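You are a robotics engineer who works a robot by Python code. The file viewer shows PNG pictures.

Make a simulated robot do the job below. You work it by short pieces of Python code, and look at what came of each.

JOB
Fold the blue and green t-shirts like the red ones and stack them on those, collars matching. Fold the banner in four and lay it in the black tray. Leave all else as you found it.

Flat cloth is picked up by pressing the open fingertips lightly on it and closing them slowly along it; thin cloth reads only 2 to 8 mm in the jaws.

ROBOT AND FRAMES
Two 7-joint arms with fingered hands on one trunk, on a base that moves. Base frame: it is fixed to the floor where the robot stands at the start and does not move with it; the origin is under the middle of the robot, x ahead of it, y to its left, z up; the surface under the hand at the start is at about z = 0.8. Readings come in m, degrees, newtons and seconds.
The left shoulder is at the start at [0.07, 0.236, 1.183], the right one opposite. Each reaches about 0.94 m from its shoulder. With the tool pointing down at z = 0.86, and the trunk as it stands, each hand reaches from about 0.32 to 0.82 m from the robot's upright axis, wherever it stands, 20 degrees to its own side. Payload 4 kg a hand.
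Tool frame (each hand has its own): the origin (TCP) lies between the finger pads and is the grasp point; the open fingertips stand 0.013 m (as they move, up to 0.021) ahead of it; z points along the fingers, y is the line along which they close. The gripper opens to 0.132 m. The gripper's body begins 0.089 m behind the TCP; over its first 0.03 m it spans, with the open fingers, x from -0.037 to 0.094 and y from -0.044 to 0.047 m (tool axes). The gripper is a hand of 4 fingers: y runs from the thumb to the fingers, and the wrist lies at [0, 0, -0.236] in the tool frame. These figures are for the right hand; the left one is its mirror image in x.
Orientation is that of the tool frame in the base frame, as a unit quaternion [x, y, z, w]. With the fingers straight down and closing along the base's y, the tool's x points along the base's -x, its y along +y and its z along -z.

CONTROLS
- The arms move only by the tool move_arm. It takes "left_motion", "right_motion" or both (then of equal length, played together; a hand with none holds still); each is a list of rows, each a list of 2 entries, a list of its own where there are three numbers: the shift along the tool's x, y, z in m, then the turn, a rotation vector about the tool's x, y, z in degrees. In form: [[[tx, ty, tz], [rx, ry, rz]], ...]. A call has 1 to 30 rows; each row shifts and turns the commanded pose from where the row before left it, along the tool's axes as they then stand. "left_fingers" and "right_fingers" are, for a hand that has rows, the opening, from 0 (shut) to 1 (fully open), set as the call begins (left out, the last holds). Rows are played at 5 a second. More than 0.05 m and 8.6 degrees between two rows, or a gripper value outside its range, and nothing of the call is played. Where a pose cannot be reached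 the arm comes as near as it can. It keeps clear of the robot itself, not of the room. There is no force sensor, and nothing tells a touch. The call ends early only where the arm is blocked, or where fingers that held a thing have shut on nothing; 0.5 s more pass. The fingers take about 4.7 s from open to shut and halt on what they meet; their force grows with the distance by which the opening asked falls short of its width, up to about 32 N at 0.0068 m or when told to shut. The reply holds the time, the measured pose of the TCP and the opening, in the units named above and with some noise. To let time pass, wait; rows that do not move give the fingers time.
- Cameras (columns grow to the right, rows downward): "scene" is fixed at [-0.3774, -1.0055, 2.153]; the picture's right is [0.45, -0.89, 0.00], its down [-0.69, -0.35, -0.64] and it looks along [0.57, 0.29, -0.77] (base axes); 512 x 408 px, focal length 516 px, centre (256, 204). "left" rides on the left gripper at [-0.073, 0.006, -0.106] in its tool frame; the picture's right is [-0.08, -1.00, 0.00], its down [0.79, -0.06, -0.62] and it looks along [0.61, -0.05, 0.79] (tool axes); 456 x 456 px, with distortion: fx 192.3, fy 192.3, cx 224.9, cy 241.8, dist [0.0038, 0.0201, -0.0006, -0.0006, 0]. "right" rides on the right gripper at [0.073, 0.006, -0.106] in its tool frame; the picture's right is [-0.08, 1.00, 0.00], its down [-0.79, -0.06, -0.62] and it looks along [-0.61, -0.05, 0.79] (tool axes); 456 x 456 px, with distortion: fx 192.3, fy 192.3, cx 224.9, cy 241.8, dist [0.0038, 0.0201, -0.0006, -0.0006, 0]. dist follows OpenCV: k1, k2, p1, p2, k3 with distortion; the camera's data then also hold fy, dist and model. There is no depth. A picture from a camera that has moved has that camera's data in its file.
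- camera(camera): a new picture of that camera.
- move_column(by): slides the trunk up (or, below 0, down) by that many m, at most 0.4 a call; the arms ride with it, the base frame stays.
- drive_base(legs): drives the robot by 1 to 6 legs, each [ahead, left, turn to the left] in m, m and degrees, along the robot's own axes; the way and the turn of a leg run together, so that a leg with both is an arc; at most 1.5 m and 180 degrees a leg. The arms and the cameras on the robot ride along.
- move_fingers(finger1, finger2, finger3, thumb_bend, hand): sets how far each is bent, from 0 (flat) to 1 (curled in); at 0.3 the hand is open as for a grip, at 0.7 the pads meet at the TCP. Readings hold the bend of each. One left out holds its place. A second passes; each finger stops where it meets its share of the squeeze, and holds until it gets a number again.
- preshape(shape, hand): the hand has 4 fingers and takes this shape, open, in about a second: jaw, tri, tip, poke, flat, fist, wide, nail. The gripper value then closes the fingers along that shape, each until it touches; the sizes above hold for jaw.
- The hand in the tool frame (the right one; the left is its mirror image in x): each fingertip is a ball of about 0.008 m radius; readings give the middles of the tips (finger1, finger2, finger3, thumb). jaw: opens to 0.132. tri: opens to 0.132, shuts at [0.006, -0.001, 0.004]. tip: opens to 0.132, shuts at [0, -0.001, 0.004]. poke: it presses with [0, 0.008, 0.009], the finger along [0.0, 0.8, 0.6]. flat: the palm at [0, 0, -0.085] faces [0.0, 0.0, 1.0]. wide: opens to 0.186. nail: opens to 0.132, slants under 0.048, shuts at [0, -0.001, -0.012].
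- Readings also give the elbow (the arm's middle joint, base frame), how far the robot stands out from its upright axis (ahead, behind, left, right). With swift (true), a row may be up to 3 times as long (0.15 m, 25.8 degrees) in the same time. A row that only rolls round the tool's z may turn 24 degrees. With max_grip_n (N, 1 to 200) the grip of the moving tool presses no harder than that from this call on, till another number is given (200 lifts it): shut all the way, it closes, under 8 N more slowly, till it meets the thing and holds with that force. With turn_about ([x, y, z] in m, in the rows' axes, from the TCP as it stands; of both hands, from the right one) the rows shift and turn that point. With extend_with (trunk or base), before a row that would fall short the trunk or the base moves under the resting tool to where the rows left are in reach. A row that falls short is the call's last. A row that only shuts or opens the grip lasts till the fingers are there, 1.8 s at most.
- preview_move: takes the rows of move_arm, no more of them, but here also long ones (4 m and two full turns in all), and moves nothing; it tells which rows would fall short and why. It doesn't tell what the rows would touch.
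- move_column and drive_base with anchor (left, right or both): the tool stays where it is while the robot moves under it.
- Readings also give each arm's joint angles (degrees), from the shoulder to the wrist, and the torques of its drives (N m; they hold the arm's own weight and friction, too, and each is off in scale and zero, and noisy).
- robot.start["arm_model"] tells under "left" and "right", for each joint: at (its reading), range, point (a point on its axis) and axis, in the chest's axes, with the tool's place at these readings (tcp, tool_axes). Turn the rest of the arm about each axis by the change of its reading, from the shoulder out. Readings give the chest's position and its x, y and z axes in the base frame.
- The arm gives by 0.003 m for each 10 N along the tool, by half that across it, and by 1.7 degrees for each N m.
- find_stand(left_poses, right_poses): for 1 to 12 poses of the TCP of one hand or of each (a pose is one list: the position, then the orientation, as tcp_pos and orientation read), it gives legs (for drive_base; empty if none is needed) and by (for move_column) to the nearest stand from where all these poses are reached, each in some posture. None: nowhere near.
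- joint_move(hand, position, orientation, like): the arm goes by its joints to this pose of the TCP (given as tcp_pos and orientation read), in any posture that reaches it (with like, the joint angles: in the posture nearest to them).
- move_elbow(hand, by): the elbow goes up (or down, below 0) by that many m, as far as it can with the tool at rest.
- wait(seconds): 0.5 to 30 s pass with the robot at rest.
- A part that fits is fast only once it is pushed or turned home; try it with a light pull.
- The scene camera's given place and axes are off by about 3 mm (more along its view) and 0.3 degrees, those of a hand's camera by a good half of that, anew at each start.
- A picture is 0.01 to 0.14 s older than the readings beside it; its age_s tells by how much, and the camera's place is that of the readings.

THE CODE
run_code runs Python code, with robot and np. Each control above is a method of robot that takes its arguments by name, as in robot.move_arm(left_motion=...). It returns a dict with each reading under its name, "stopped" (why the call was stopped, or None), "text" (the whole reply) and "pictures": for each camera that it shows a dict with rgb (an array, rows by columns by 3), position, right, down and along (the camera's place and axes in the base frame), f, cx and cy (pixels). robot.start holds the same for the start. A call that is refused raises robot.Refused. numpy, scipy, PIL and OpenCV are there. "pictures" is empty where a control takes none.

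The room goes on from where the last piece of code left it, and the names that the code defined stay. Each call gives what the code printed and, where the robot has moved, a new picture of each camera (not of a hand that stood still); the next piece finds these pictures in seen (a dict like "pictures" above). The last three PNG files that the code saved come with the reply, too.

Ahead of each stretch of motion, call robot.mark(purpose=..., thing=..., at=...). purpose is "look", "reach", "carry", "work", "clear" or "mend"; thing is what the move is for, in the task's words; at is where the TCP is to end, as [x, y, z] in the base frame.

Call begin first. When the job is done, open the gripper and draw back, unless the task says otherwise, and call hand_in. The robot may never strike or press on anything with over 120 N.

Request:
begin()

```text
The code runs in /workdir/runs/start0.
clock: 0.0
left_tcp_pos: [0.5654, 0.2265, 0.963]
left_orientation: [-0.001, 1.0, 0.002, -0.003]
left_width: 0.1318
left_shape: jaw
left_bend: [0.3, 0.3, 0.3, 0.3]
left_fingertips: [[-0.0231, 0.0748, 0.0056], [0.0003, 0.0742, 0.0056], [0.0228, 0.0738, 0.0053], [-0.0002, -0.076, 0.0045]]
left_joint angles: [114.1, 35.7, -110.1, 92.6, -83.8, 19.1, -125.4]
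left_joint torques: [23.79, -0.12, 9.74, -3.11, 0.0, -0.36, 0.15]
left_elbow: [0.3481, 0.4142, 1.2959]
right_tcp_pos: [0.5104, -0.227, 1.0458]
right_orientation: [-0.004, 1.0, 0.002, 0.0]
right_width: 0.1318
right_shape: jaw
right_bend: [0.3, 0.3, 0.3, 0.3]
right_fingertips: [[0.0233, 0.0746, 0.0056], [0.0002, 0.0743, 0.0052], [-0.0229, 0.074, 0.005], [0.0003, -0.0752, 0.0043]]
right_joint angles: [-38.4, 146.4, 48.0, 107.0, -69.3, 36.6, 64.0]
right_joint torques: [17.92, 4.46, 5.58, -5.11, 0.09, -0.11, -0.06]
right_elbow: [0.2741, -0.4079, 1.4072]
trunk travel left (down, up): [-0.663, 0.277]
robot x, y, heading: [-0.0004, -0.0018, -0.3]
stands out: [0.67, 0.29, 0.49, 0.49]
chest position: [0.0044, -0.0002, 1.183]
chest axes: [[1.0, 0.0, -0.0038], [0.0, 1.0, 0.0], [0.0038, 0.0, 1.0]]
at 0 s; pictures: scene, right, left
```

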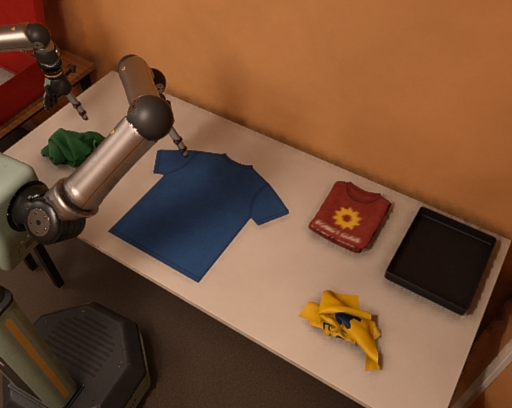

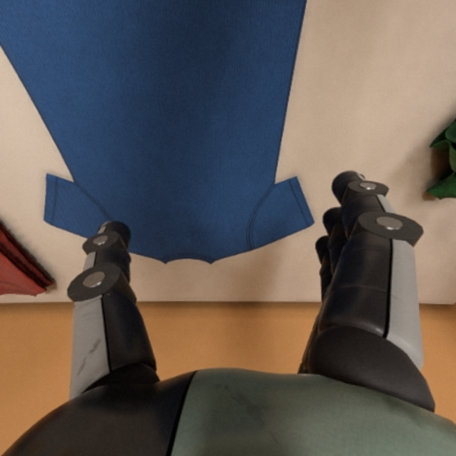

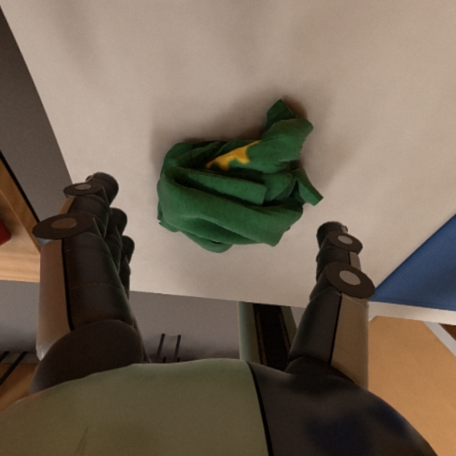

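```python
import numpy as np, cv2, os
from PIL import Image
from scipy.spatial.transform import Rotation as Rot
print(os.getcwd())
S=robot.start
print(S.keys())
for k,v in S['pictures'].items():
    print(k,{a:b for a,b in v.items() if a!='rgb'})
print(S['arm_model'])
def save(img,name,scale=1,crop=None):
    if crop: img=img[crop[1]:crop[3],crop[0]:crop[2]]
    im=cv2.resize(np.ascontiguousarray(img),None,fx=scale,fy=scale,interpolation=cv2.INTER_CUBIC)
    Image.fromarray(im).save(name)
save(S['pictures']['scene']['rgb'],'scene.png',3)
save(S['pictures']['scene']['rgb'],'red.png',8,(290,165,420,270))
save(S['pictures']['scene']['rgb'],'ban.png',8,(280,275,400,385))
```

```text
/workdir/runs/start0
dict_keys(['stopped', 'text', 'clock', 'left_tcp_pos', 'left_orientation', 'left_width', 'left_shape', 'left_bend', 'left_fingertips', 'left_joint angles', 'left_joint torques', 'left_elbow', 'right_tcp_pos', 'right_orientation', 'right_width', 'right_shape', 'right_bend', 'right_fingertips', 'right_joint angles', 'right_joint torques', 'right_elbow', 'trunk travel left (down, up)', 'robot x, y, heading', 'stands out', 'chest position', 'chest axes', 'pictures', 'arm_model'])
scene {'position': array([-0.3774, -1.0055,  2.153 ]), 'right': array([ 0.4542, -0.8909,  0.    ]), 'down': array([-0.6871, -0.3503, -0.6365]), 'along': array([ 0.5671,  0.2891, -0.7712]), 'f': 515.6, 'cx': 256.0, 'cy': 204.0, 'age_s': 0.056}
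right {'position': array([ 0.4374, -0.2222,  1.152 ]), 'right': array([0.0703, 0.9975, 0.0037]), 'down': array([ 0.7851, -0.0575,  0.6167]), 'along': array([ 0.6154, -0.0404, -0.7871]), 'f': 192.3, 'cx': 224.9, 'cy': 241.8, 'fy': 192.3, 'dist': array([ 0.0038,  0.0201, -0.0006, -0.0006,  0.    ]), 'model': 'radial', 'age_s': 0.043}
left {'position': array([0.6391, 0.2323, 1.0697]), 'right': array([ 0.0784, -0.997 , -0.0039]), 'down': array([-0.7816, -0.0638,  0.6204]), 'along': array([-0.6188, -0.0456, -0.7843]), 'f': 192.3, 'cx': 224.9, 'cy': 241.8, 'fy': 192.3, 'dist': array([ 0.0038,  0.0201, -0.0006, -0.0006,  0.    ]), 'model': 'radial', 'age_s': 0.046}
{'left': {'at': [114.05, 35.69, -110.13, 92.61, -83.81, 19.06, -125.43], 'range': [[-66.0, 170.0], [-23.0, 147.0], [-147.0, 147.0], [2.0, 144.0], [-84.0, 84.0], [-115.0, 115.0], [-172.0, 172.0]], 'point': [[0.0656, 0.1622, 0.0005], [0.0656, 0.2355, 0.0005], [0.1427, 0.2963, 0.0353], [0.3429, 0.4142, 0.1137], [0.5369, 0.2105, 0.095], [0.5579, 0.2257, 0.0209], [0.5579, 0.2258, -0.0341]], 'axis': [[0.0, -1.0, 0.0], [-0.411, 0.0, 0.9116], [-0.7404, -0.5834, -0.3338], [0.2029, 0.2795, -0.9385], [-0.7688, -0.5481, -0.3294], [-0.581, 0.8139, 0.002], [-0.0013, -0.0034, 1.0]], 'slides': [False, False, False, False, False, False, False], 'tcp': [0.5582, 0.2265, -0.2155], 'tool_axes': [[-1.0, -0.0015, -0.0013], [-0.0015, 1.0, 0.0034], [0.0013, 0.0034, -1.0]]}, 'right': {'at': [-38.42, 146.38, 48.03, 107.02, -69.27, 36.56, 64.02], 'range': [[-66.0, 170.0], [-23.0, 147.0], [-147.0, 147.0], [2.0, 144.0], [-84.0, 84.0], [-115.0, 115.0], [-172.0, 172.0]], 'point': [[0.0656, -0.1623, 0.0005], [0.0656, -0.2355, 0.0005], [0.1192, -0.2932, 0.0687], [0.2689, -0.4084, 0.225], [0.4583, -0.2081, 0.166], [0.5009, -0.228, 0.1032], [0.5013, -0.2278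, 0.0482]], 'axis': [[0.0, -1.0, 0.0], [-0.7859, 0.0, 0.6184], [0.515, -0.5537, 0.6544], [-0.3553, 0.5569, 0.7508], [0.7208, -0.3482, 0.5994], [0.4308, 0.9024, 0.0061], [0.0068, 0.0035, -1.0]], 'slides': [False, False, False, False, False, False, False], 'tcp': [0.5025, -0.2272, -0.1331], 'tool_axes': [[-0.9999, -0.008, -0.0068], [-0.008, 1.0, 0.0035], [0.0068, 0.0035, -1.0]]}}
at 0 s; pictures: scene.png, red.png, ban.png
```

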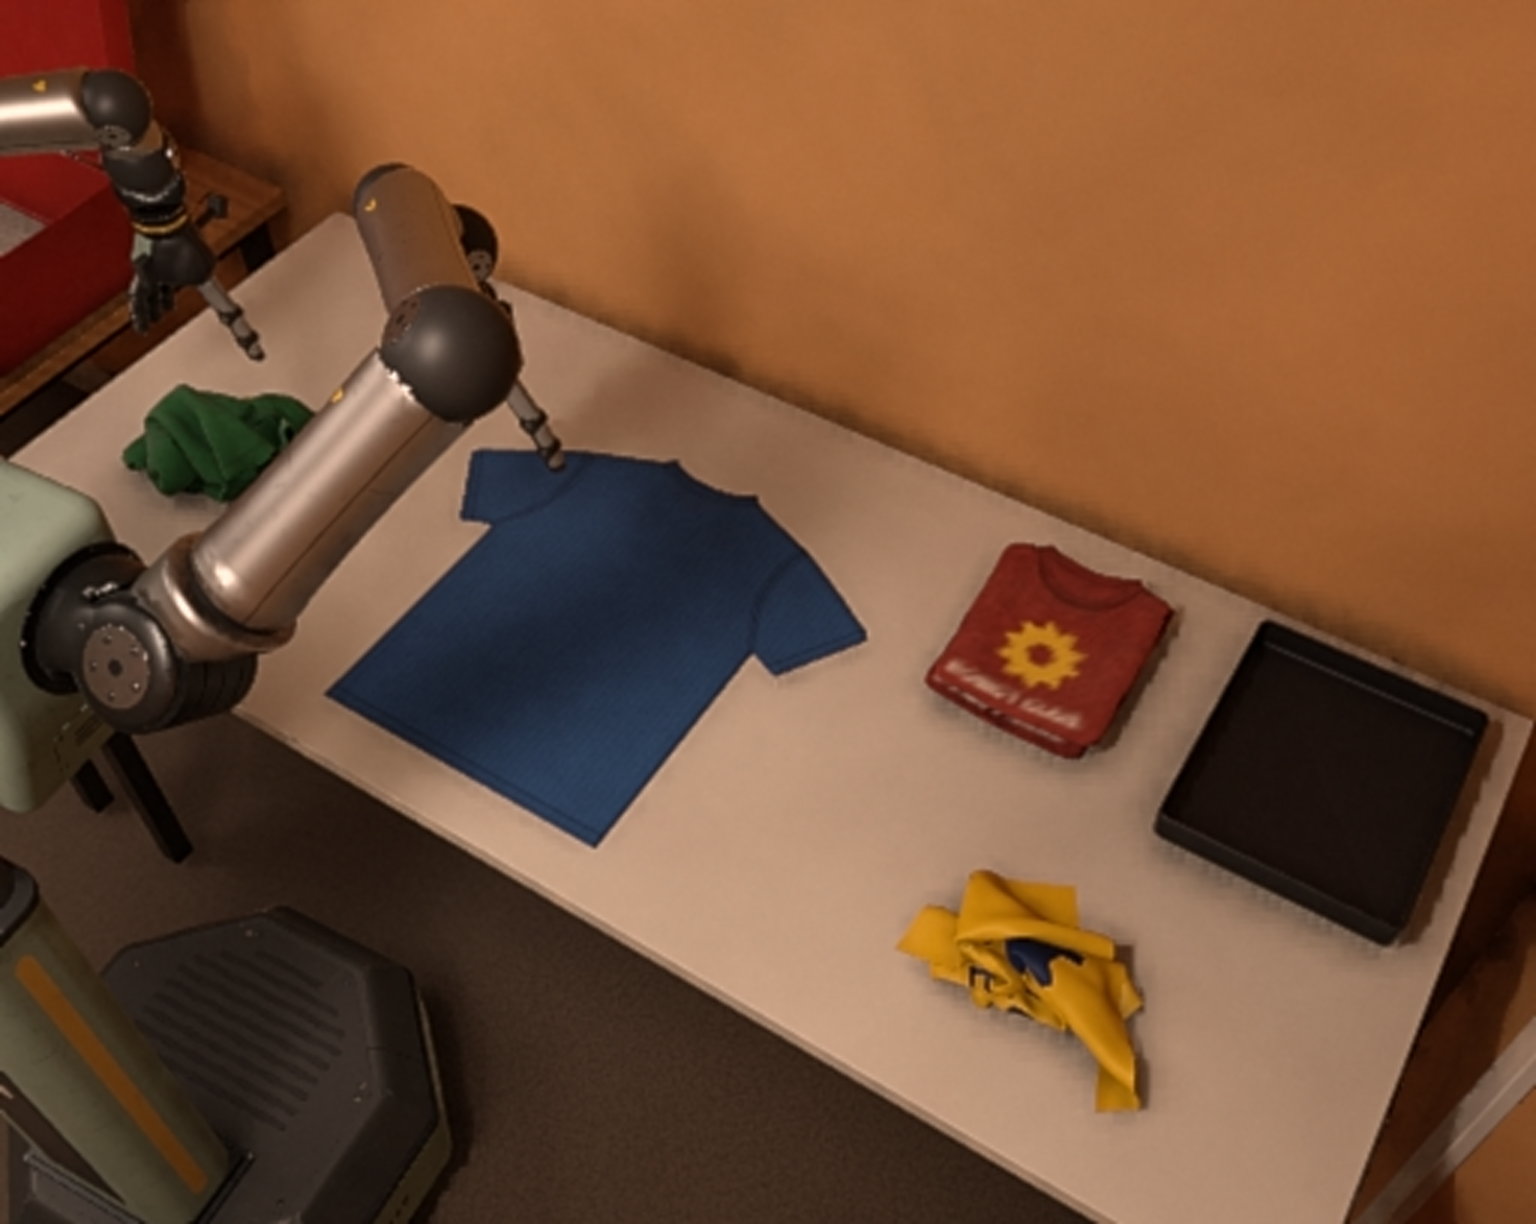

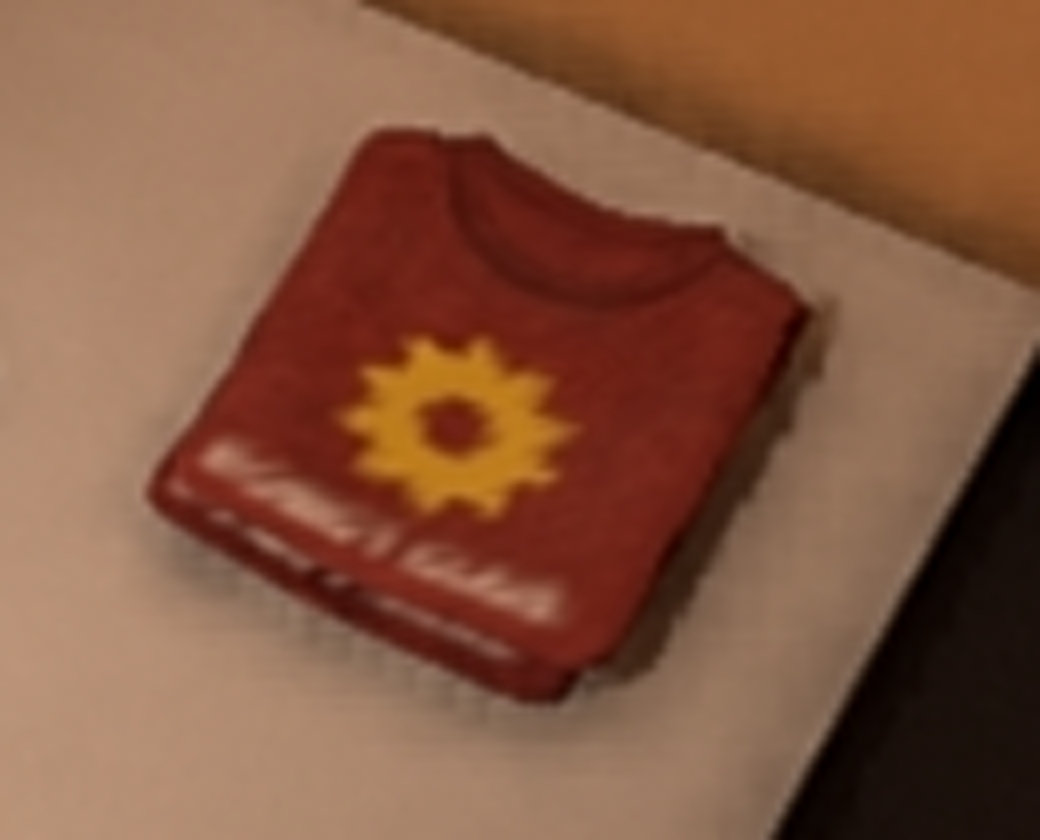

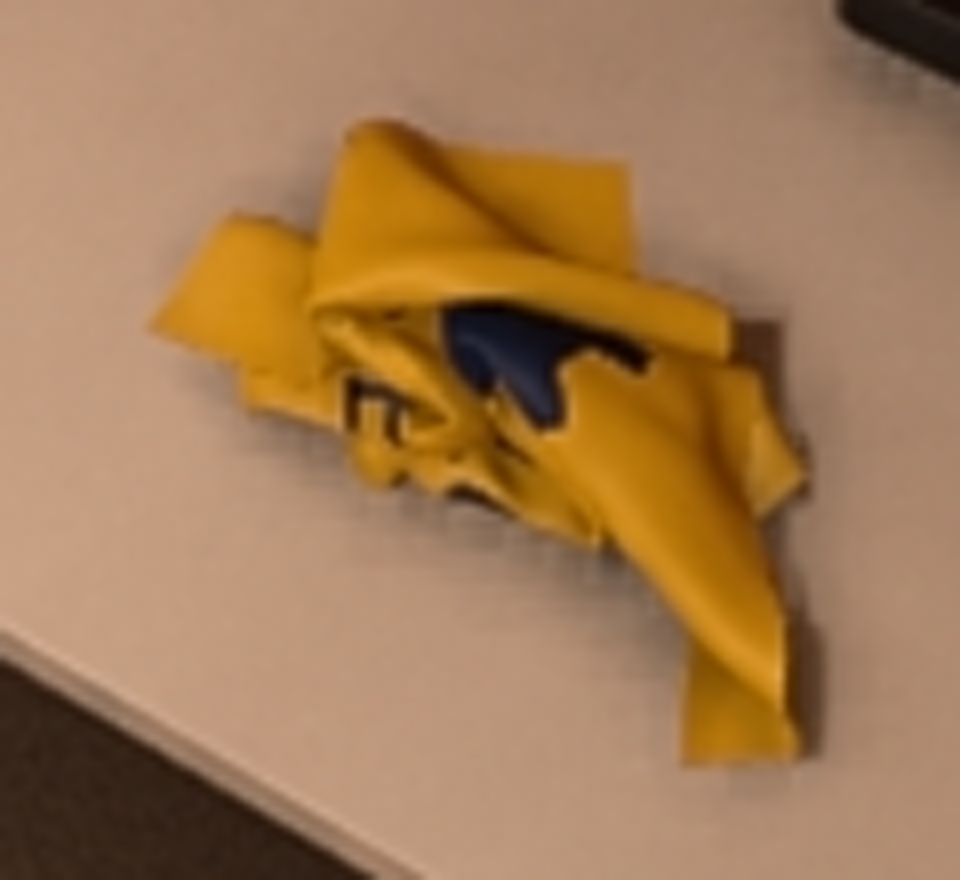

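```python
def proj(p,P):
    P=np.atleast_2d(np.array(P,float)); d=P-p['position']
    x=d@p['right']; y=d@p['down']; z=d@p['along']
    z=np.where(z<1e-3,np.nan,z)
    a=x/z;b=y/z
    if 'dist' in p:
        k1,k2,p1,p2,k3=p['dist']; r2=a*a+b*b
        f=1+k1*r2+k2*r2*r2+k3*r2**3
        a,b=a*f+2*p1*a*b+p2*(r2+2*a*a), b*f+p1*(r2+2*b*b)+2*p2*a*b
    return np.stack([p['cx']+p['f']*a,p['cy']+p.get('fy',p['f'])*b],-1)
def ray(p,u,v):
    if 'dist' in p:
        K=np.array([[p['f'],0,p['cx']],[0,p['fy'],p['cy']],[0,0,1]])
        a,b=cv2.undistortPoints(np.array([[[u,v]]],float),K,np.array(p['dist']))[0,0]
    else: a=(u-p['cx'])/p['f']; b=(v-p['cy'])/p['f']
    d=p['along']+a*p['right']+b*p['down']; return d/np.linalg.norm(d)
def unp(p,u,v,z=0.8):
    d=ray(p,u,v); t=(z-p['position'][2])/d[2]; return p['position']+t*d
def tri(obs):
    A=np.zeros((3,3));b=np.zeros(3)
    for p,u,v in obs:
        d=ray(p,u,v);M=np.eye(3)-np.outer(d,d);A+=M;b+=M@p['position']
    X=np.linalg.solve(A,b)
    return X,[np.round(proj(p,X)[0]-[u,v],1) for p,u,v in obs]
def top(p,name,xr=(0.2,1.1),yr=(-1.45,0.55),z=0.8,res=0.0013,grid=0.1,gain=1.0,pts=None):
    # picture up = +x, picture left = +y
    xs=np.arange(xr[1],xr[0],-res); ys=np.arange(yr[1],yr[0],-res)
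    X,Y=np.meshgrid(xs,ys,indexing='ij')
    uv=proj(p,np.stack([X.ravel(),Y.ravel(),np.full(X.size,z)],1)).reshape(*X.shape,2)
    uv=np.nan_to_num(uv,nan=-100).astype(np.float32)
    im=cv2.remap(np.ascontiguousarray(p['rgb']),uv[...,0],uv[...,1],cv2.INTER_CUBIC)
    if gain!=1: im=(255*(im/255.)**(1/gain)).astype(np.uint8)
    raw=im.copy()
    if grid:
        ov=im.copy()
        for x in np.arange(np.ceil(xr[0]/grid)*grid,xr[1],grid):
            r=int(round((xr[1]-x)/res)); cv2.line(ov,(0,r),(im.shape[1],r),(255,255,255),1)
        for y in np.arange(np.ceil(yr[0]/grid)*grid,yr[1],grid):
            c=int(round((yr[1]-y)/res)); cv2.line(ov,(c,0),(c,im.shape[0]),(255,255,255),1)
        im=cv2.addWeighted(ov,0.25,im,0.75,0)
        for x in np.arange(np.ceil(xr[0]/grid)*grid,xr[1],grid):
            r=int(round((xr[1]-x)/res)); cv2.putText(im,'%.2f'%x,(2,r-2),0,0.4,(0,255,255),1)
        for y in np.arange(np.ceil(yr[0]/grid)*grid,yr[1],grid):
            c=int(round((yr[1]-y)/res)); cv2.putText(im,'%.2f'%y,(c+2,12),0,0.4,(0,255,255),1)
    if pts is not None:
        for q in pts: cv2.circle(im,(int(round((yr[1]-q[1])/res)),int(round((xr[1]-q[0])/res))),4,(255,0,255),1)
    if name: Image.fromarray(im).save(name)
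    return raw
P0=S['pictures']
top(P0['scene'],'top.png',gain=1.3)
top(P0['right'],'topr.png',xr=(0.25,1.0),yr=(-0.8,0.3),res=0.001,gain=1.3)
top(P0['left'],'topl.png',xr=(0.25,0.85),yr=(-0.2,0.55),res=0.0008,gain=1.3)
```

```text
at 0 s; pictures: top.png, topr.png, topl.png
```

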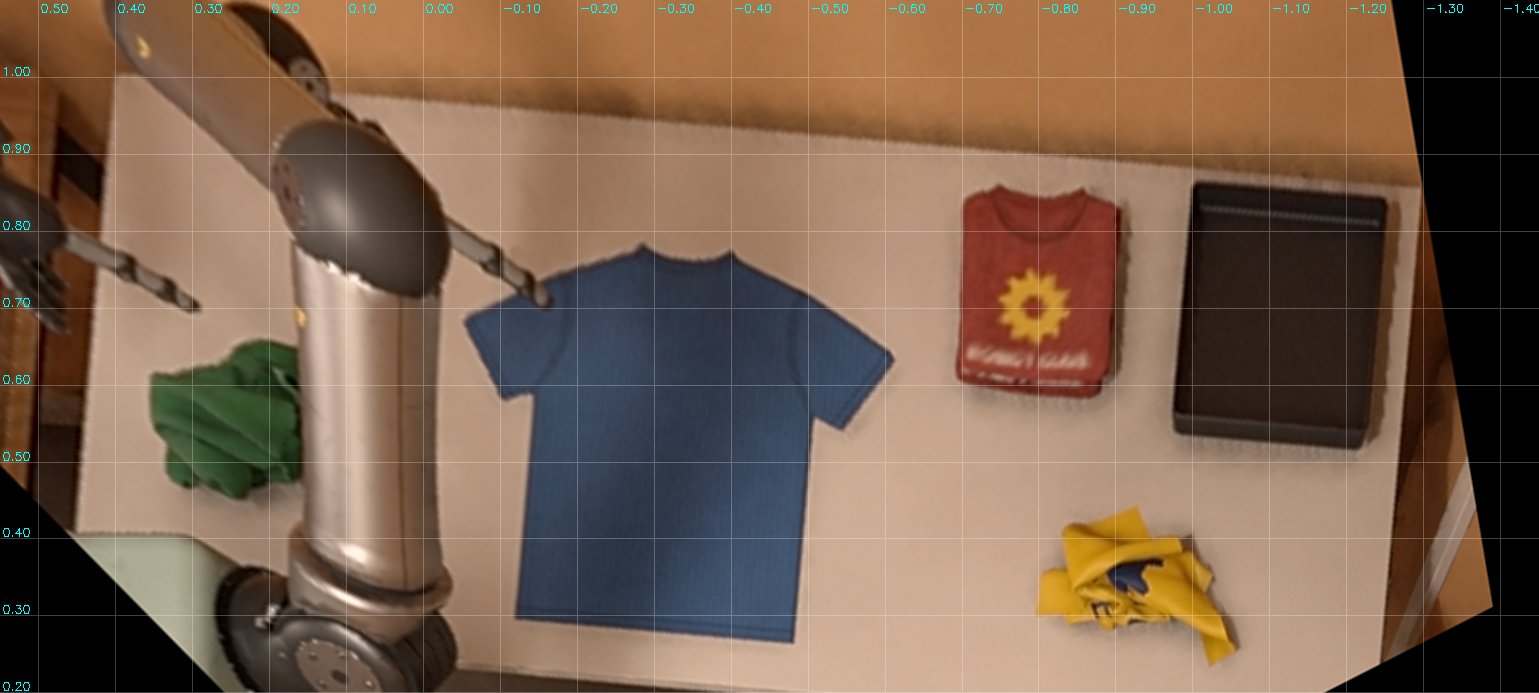

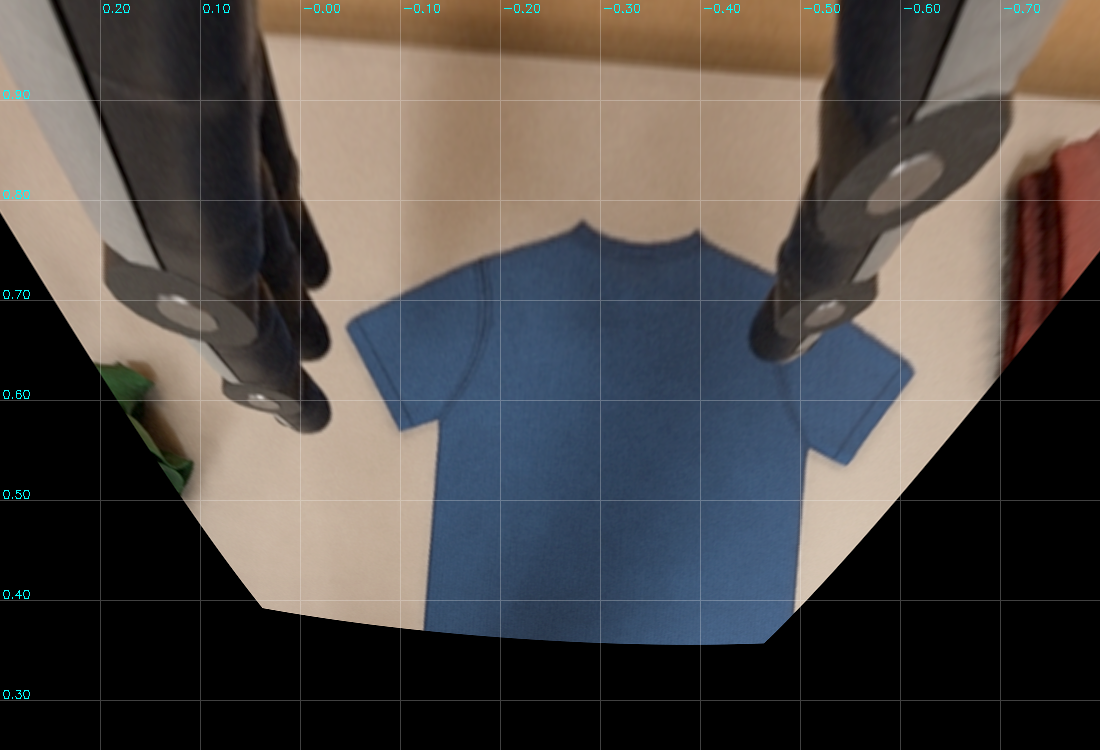

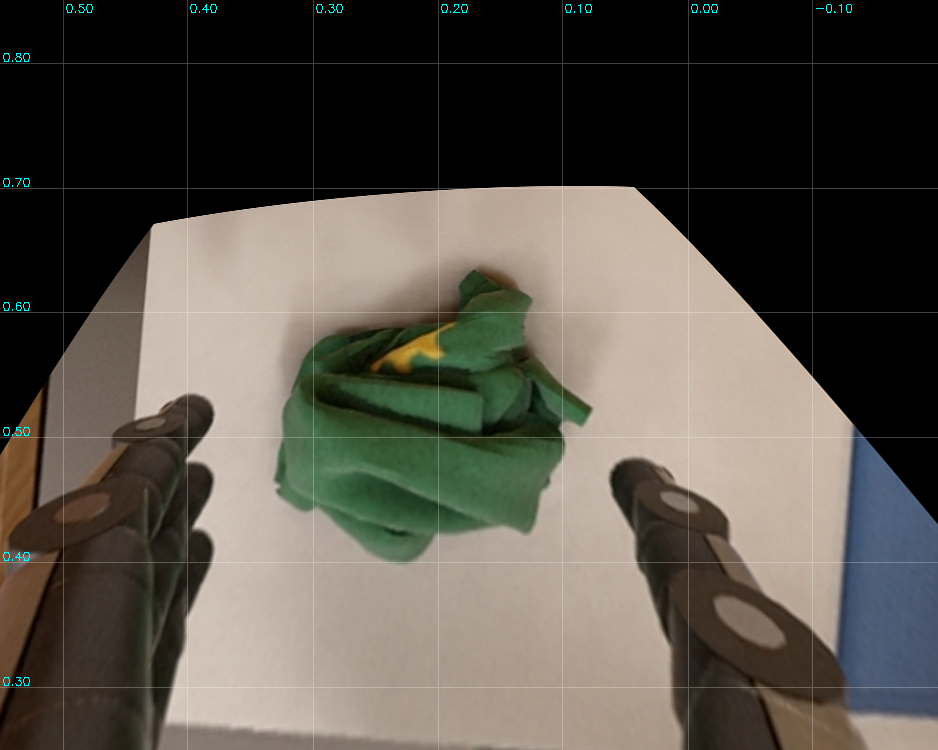

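```python
import time
def avgcam(name,n=6):
    ps=[robot.camera(camera=name)['pictures'][name] for _ in range(n)]
    p=dict(ps[-1]); p['rgb']=np.mean([q['rgb'].astype(np.float32) for q in ps],0).round().astype(np.uint8)
    for k in ('position','right','down','along'): p[k]=np.mean([q[k] for q in ps],0)
    return p
sc=avgcam('scene'); rc=avgcam('right',3); lc=avgcam('left',3)
def zoom(p,name,crop,scale,gain=1.3,step=10):
    img=p['rgb'][crop[1]:crop[3],crop[0]:crop[2]]
    im=cv2.resize(np.ascontiguousarray(img),None,fx=scale,fy=scale,interpolation=cv2.INTER_CUBIC)
    im=(255*(im/255.)**(1/gain)).astype(np.uint8)
    for u in range(-(-crop[0]//step)*step,crop[2],step):
        c=int((u-crop[0]+0.5)*scale); cv2.line(im,(c,0),(c,6),(0,255,255),1); cv2.putText(im,str(u),(c-10,18),0,0.35,(0,255,255),1)
    for v in range(-(-crop[1]//step)*step,crop[3],step):
        r=int((v-crop[1]+0.5)*scale); cv2.line(im,(0,r),(6,r),(0,255,255),1); cv2.putText(im,str(v),(8,r+4),0,0.35,(0,255,255),1)
    if name: Image.fromarray(im).save(name)
    return im
def bluemask(rgb):
    r=rgb.astype(float); return (r[...,2]-r[...,0])
for nm,p in (('scene',sc),('right',rc),('left',lc)):
    m=cv2.resize(bluemask(p['rgb']).astype(np.float32),None,fx=4,fy=4,interpolation=cv2.INTER_CUBIC)
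    mk=(m>-5).astype(np.uint8)
    mk=cv2.morphologyEx(mk,cv2.MORPH_OPEN,np.ones((3,3)))
    cs,_=cv2.findContours(mk,cv2.RETR_EXTERNAL,cv2.CHAIN_APPROX_NONE)
    c=max(cs,key=cv2.contourArea)
    ap=cv2.approxPolyDP(c,6,True)[:,0,:]
    print(nm)
    for q in ap:
        u,v=(q+0.5)/4-0.5
        print('  ',round(u,1),round(v,1),unp(p,u,v,0.8).round(3))
zoom(lc,'l.png',(140,80,340,270),5)
zoom(rc,'r.png',(0,150,340,330),4,step=20)
```

```text
scene
   109.6 231.1 [ 0.299 -0.125  0.8  ]
   198.1 280.9 [ 0.269 -0.479  0.8  ]
   249.1 217.9 [ 0.554 -0.505  0.8  ]
   259.1 223.9 [ 0.546 -0.546  0.8  ]
   285.6 213.6 [ 0.625 -0.606  0.8  ]
   287.4 210.9 [ 0.639 -0.606  0.8  ]
   269.9 186.1 [ 0.712 -0.505  0.8  ]
   250.4 166.1 [ 0.767 -0.399  0.8  ]
   236.4 163.1 [ 0.757 -0.347  0.8  ]
   224.1 154.4 [ 0.776 -0.285  0.8  ]
   188.9 150.9 [ 0.732 -0.16   0.8  ]
   185.4 156.4 [ 0.702 -0.163  0.8  ]
   177.6 150.4 [ 0.716 -0.121  0.8  ]
   159.4 150.1 [ 0.686 -0.06   0.8  ]
   157.1 152.1 [ 0.673 -0.058  0.8  ]
   153.9 171.6 [ 0.585 -0.103  0.8  ]
   162.4 173.9 [ 0.59  -0.137  0.8  ]
   162.9 176.4 [ 0.581 -0.145  0.8  ]
right
   -0.4 -0.4 [ 0.357 -0.463  0.8  ]
   -0.4 46.1 [ 0.388 -0.494  0.8  ]
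   36.9 109.4 [ 0.447 -0.498  0.8  ]
   72.4 178.6 [ 0.546 -0.507  0.8  ]
   70.6 180.6 [ 0.55  -0.512  0.8  ]
   49.9 173.1 [ 0.535 -0.54   0.8  ]
   45.6 174.1 [ 0.536 -0.548  0.8  ]
   43.1 218.9 [ 0.625 -0.613  0.8  ]
   46.9 222.6 [ 0.634 -0.612  0.8  ]
   87.9 238.9 [ 0.682 -0.55   0.8  ]
   97.1 234.9 [ 0.672 -0.524  0.8  ]
   100.1 226.9 [ 0.652 -0.508  0.8  ]
   108.1 222.9 [ 0.643 -0.486  0.8  ]
   109.1 229.1 [ 0.659 -0.491  0.8  ]
   119.1 233.6 [ 0.672 -0.475  0.8  ]
   125.9 241.4 [ 0.695 -0.468  0.8  ]
   126.9 245.9 [ 0.708 -0.471  0.8  ]
   124.4 251.1 [ 0.723 -0.483  0.8  ]
   117.4 246.1 [ 0.707 -0.493  0.8  ]
   110.1 246.1 [ 0.706 -0.51   0.8  ]
   103.6 249.4 [ 0.714 -0.53   0.8  ]
   102.9 255.6 [ 0.734 -0.54   0.8  ]
   105.1 260.9 [ 0.751 -0.543  0.8  ]
   117.1 263.9 [ 0.764 -0.518  0.8  ]
   120.6 271.1 [ 0.79 -0.52  0.8 ]
   123.1 271.9 [ 0.793 -0.514  0.8  ]
   128.6 260.6 [ 0.755 -0.485  0.8  ]
   127.1 252.1 [ 0.727 -0.478  0.8  ]
   148.4 256.1 [ 0.744 -0.431  0.8  ]
   164.4 262.1 [ 0.767 -0.397  0.8  ]
   175.6 258.6 [ 0.757 -0.366  0.8  ]
   191.9 257.9 [ 0.757 -0.326  0.8  ]
   210.6 262.4 [ 0.776 -0.281  0.8  ]
   261.6 245.9 [ 0.731 -0.154  0.8  ]
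   312.9 223.4 [ 0.676 -0.047  0.8  ]
   312.9 217.6 [ 0.661 -0.05   0.8  ]
   297.1 177.4 [ 0.572 -0.097  0.8  ]
   293.4 176.1 [ 0.569 -0.104  0.8  ]
   274.9 181.4 [ 0.577 -0.137  0.8  ]
   305.9 -0.4 [ 0.37  -0.123  0.8  ]
left
   158.9 183.6 [0.525 0.32  0.8  ]
   158.1 217.6 [0.467 0.329 0.8  ]
   161.1 220.4 [0.463 0.325 0.8  ]
   160.9 223.6 [0.456 0.326 0.8  ]
   172.4 230.6 [0.443 0.308 0.8  ]
   181.1 230.9 [0.444 0.293 0.8  ]
   203.4 246.9 [0.411 0.255 0.8  ]
   215.1 250.9 [0.403 0.233 0.8  ]
   221.1 250.6 [0.405 0.222 0.8  ]
   232.1 242.9 [0.425 0.203 0.8  ]
   263.6 240.9 [0.434 0.148 0.8  ]
   272.6 243.9 [0.429 0.131 0.8  ]
   272.4 238.9 [0.44  0.134 0.8  ]
   275.9 235.9 [0.447 0.129 0.8  ]
   275.9 232.9 [0.453 0.131 0.8  ]
   299.4 214.1 [0.492 0.102 0.8  ]
   297.6 211.1 [0.497 0.107 0.8  ]
   293.6 210.4 [0.498 0.113 0.8  ]
   289.9 213.1 [0.493 0.118 0.8  ]
   284.9 211.6 [0.495 0.126 0.8  ]
   267.6 214.9 [0.487 0.152 0.8  ]
   219.9 201.1 [0.505 0.231 0.8  ]
   212.9 203.1 [0.501 0.241 0.8  ]
   210.6 200.4 [0.505 0.245 0.8  ]
   210.6 203.4 [0.5   0.245 0.8  ]
   206.4 203.4 [0.499 0.251 0.8  ]
   180.6 192.1 [0.515 0.289 0.8  ]
   164.1 177.1 [0.535 0.311 0.8  ]
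at 0 s; pictures: l.png, r.png
```

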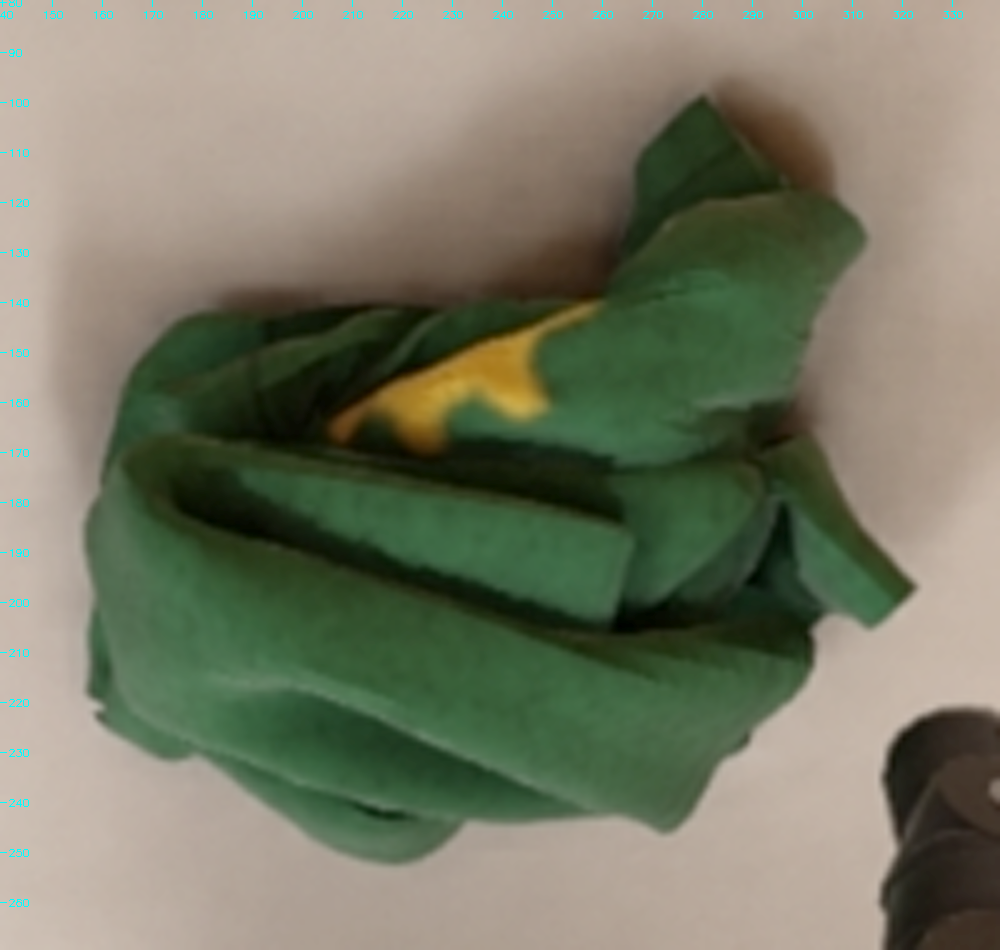

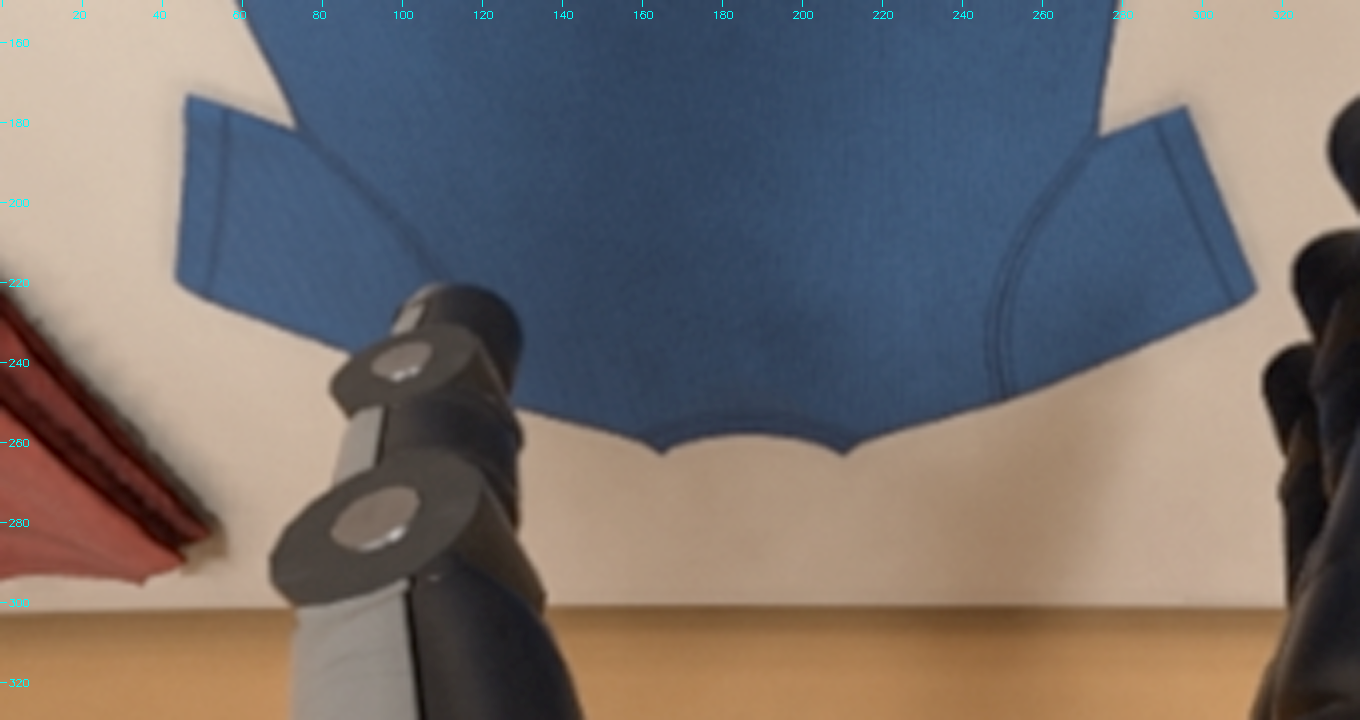

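```python
from scipy.optimize import least_squares
from scipy.ndimage import map_coordinates
def edgepts(p,A,B,z=0.8,w=0.012,n=25,chan=None):
    # subpixel edge points (pixels) near world segment A-B
    A=np.array(A,float);B=np.array(B,float);d=(B-A)/np.linalg.norm(B-A);nn=np.array([-d[1],d[0]])
    img=p['rgb'].astype(float); m=img[...,0] if chan is None else chan(img)
    out=[]
    for t in np.linspace(0.15,0.85,n):
        s=np.linspace(-w,w,61); Q=(A+(B-A)*t)[None]+s[:,None]*nn
        uv=proj(p,np.c_[Q,np.full(len(Q),z)])
        val=map_coordinates(m,[uv[:,1],uv[:,0]],order=1)
        a,b=val[:6].mean(),val[-6:].mean()
        if abs(a-b)<25: continue
        f=np.clip((val-a)/(b-a),0,1); k=np.argmax(f>0.5); 
        if k==0: continue
        al=(0.5-f[k-1])/(f[k]-f[k-1]); out.append(uv[k-1]*(1-al)+uv[k]*al)
    return np.array(out)
segs={'sideR':((0.39,-0.493),(0.55,-0.506)),'sideL':((0.38,-0.126),(0.58,-0.141)),
'cuffR':((0.54,-0.547),(0.63,-0.611)),'cuffL':((0.575,-0.1),(0.677,-0.052)),
'shR':((0.768,-0.398),(0.74,-0.455)),'shL':((0.777,-0.283),(0.74,-0.18))}
for z in (0.795,0.8,0.805,0.81):
    o={}
    for k,(A,B) in segs.items():
        A=np.array(A);B=np.array(B);d=(B-A)/np.linalg.norm(B-A);nn=np.array([-d[1],d[0]])
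        v=[]
        for p in (sc,rc):
            W=np.array([unp(p,*q,z)[:2] for q in edgepts(p,A,B,w=0.016)]); v.append(np.median((W-A)@nn))
        o[k]=round((v[0]-v[1])*1000,1)
    print(z,o)
def fitline(p,A,B,z=0.8,**k):
    W=np.array([unp(p,*q,z)[:2] for q in edgepts(p,A,B,z=z,**k)]); c=W.mean(0); d=np.linalg.svd(W-c)[2][0]
    return c.round(4),np.degrees(np.arctan2(d[1],d[0]))%180
print('front edge',fitline(sc,(0.235,-0.05),(0.17,-0.85),w=0.03))
print('hem',fitline(sc,(0.297,-0.12),(0.267,-0.48)))
print('sideR',fitline(sc,(0.267,-0.48),(0.555,-0.505)))
print('sideL',fitline(sc,(0.297,-0.12),(0.585,-0.143)))
print('wall',fitline(rc,(0.965,0.03),(0.925,-0.5),w=0.03,chan=lambda i:i[...,2]))
```

```text
0.795 {'sideR': np.float64(6.8), 'sideL': np.float64(-1.4), 'cuffR': np.float64(10.5), 'cuffL': np.float64(-8.5), 'shR': np.float64(2.0), 'shL': np.float64(-4.9)}
0.8 {'sideR': np.float64(0.8), 'sideL': np.float64(-3.5), 'cuffR': np.float64(4.2), 'cuffL': np.float64(-9.2), 'shR': np.float64(4.4), 'shL': np.float64(-4.3)}
0.805 {'sideR': np.float64(-5.3), 'sideL': np.float64(-5.6), 'cuffR': np.float64(-2.1), 'cuffL': np.float64(-9.8), 'shR': np.float64(6.9), 'shL': np.float64(-3.6)}
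0.81 {'sideR': np.float64(-11.3), 'sideL': np.float64(-7.7), 'cuffR': np.float64(-8.4), 'cuffL': np.float64(-10.5), 'shR': np.float64(9.3), 'shL': np.float64(-2.9)}
front edge (array([ 0.1964, -0.4495]), np.float64(85.06794845598584))
hem (array([ 0.2798, -0.2997]), np.float64(84.98696141417308))
sideR (array([ 0.4109, -0.4943]), np.float64(175.0470637881587))
sideL (array([ 0.4411, -0.1311]), np.float64(175.17772901873244))
wall (array([ 0.9429, -0.2348]), np.float64(85.34649880781768))
at 0 s; pictures: none, as the robot has not moved
```

```python
TH=np.radians(-5.0)
RT=Rot.from_euler('z',TH).as_matrix()
def W(u,v,z): return RT@np.array([u,v,z],float)
def T(P): return RT.T@np.array(P,float)
def ttop(p,name,ur=(0.2,1.0),vr=(-1.25,0.55),z=0.803,res=0.0012,grid=0.1,gain=1.3,pts=None,lines=None):
    us=np.arange(ur[1],ur[0],-res); vs=np.arange(vr[1],vr[0],-res)
    U,V=np.meshgrid(us,vs,indexing='ij')
    uv=proj(p,np.stack([U.ravel(),V.ravel(),np.full(U.size,z)],1)@RT.T).reshape(*U.shape,2)
    uv=np.nan_to_num(uv,nan=-100).clip(-1000,2000).astype(np.float32)
    im=cv2.remap(np.ascontiguousarray(p['rgb']),uv[...,0],uv[...,1],cv2.INTER_CUBIC)
    if gain!=1: im=(255*(im/255.)**(1/gain)).astype(np.uint8)
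    px=lambda q:(int(round((vr[1]-q[1])/res)),int(round((ur[1]-q[0])/res)))
    if grid:
        ov=im.copy()
        U_=np.arange(np.ceil(ur[0]/grid)*grid,ur[1],grid);V_=np.arange(np.ceil(vr[0]/grid)*grid,vr[1],grid)
        for x in U_: r=px((x,0))[1]; cv2.line(ov,(0,r),(im.shape[1],r),(255,255,255),1)
        for y in V_: c=px((0,y))[0]; cv2.line(ov,(c,0),(c,im.shape[0]),(255,255,255),1)
        im=cv2.addWeighted(ov,0.22,im,0.78,0)
        for x in U_: cv2.putText(im,'%.2f'%x,(2,px((x,0))[1]-2),0,0.4,(0,255,255),1)
        for y in V_: cv2.putText(im,'%.2f'%y,(px((0,y))[0]+2,12),0,0.4,(0,255,255),1)
    if pts is not None:
        for q in pts: cv2.circle(im,px(q),4,(255,0,255),1)
    if lines is not None:
        for L in lines: cv2.polylines(im,[np.array([px(q) for q in L])],False,(255,0,255),1)
    if name: Image.fromarray(im).save(name)
    return im
X,e=tri([(rc,35.8,295),(sc,350.3,181.7)]);print('red collar tip',T(X).round(4),e)
X,e=tri([(rc,210.3,263),(sc,225,153.6)]);print('blue collar tip',T(X).round(4),e)
X,e=tri([(rc,164.5,262.5),(sc,251.3,165)]);print('blue collar tip',T(X).round(4),e)
for n,q in dict(a=(46.5,173),b=(43.5,219),c=(164.5,262.5),d=(210.3,263),e=(313.3,222),f=(295.7,175.5),g=(273.5,183.5),h=(74,182),i=(251,249)).items():
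    print(n,T(unp(rc,*q,0.804)).round(3))
ttop(sc,'a.png',ur=(0.55,1.0),vr=(-1.25,-0.55),z=0.835,res=0.0006,grid=0.05)
ttop(sc,'b.png')
```

```text
red collar tip [ 0.8987 -0.6775  0.8251] [array([-0. ,  0.1]), array([-0.,  0.])]
blue collar tip [ 0.8071 -0.2137  0.7937] [array([0.1, 0.3]), array([-0. ,  0.2])]
blue collar tip [ 0.8048 -0.3304  0.7974] [array([0.1, 0.8]), array([-0.1,  0.5])]
a [ 0.579 -0.493  0.804]
b [ 0.674 -0.552  0.804]
c [ 0.796 -0.327  0.804]
d [ 0.796 -0.213  0.804]
e [0.672 0.01  0.804]
f [ 0.574 -0.052  0.804]
g [ 0.589 -0.089  0.804]
h [ 0.593 -0.455  0.804]
i [ 0.749 -0.115  0.804]
at 0 s; pictures: a.png, b.png
```

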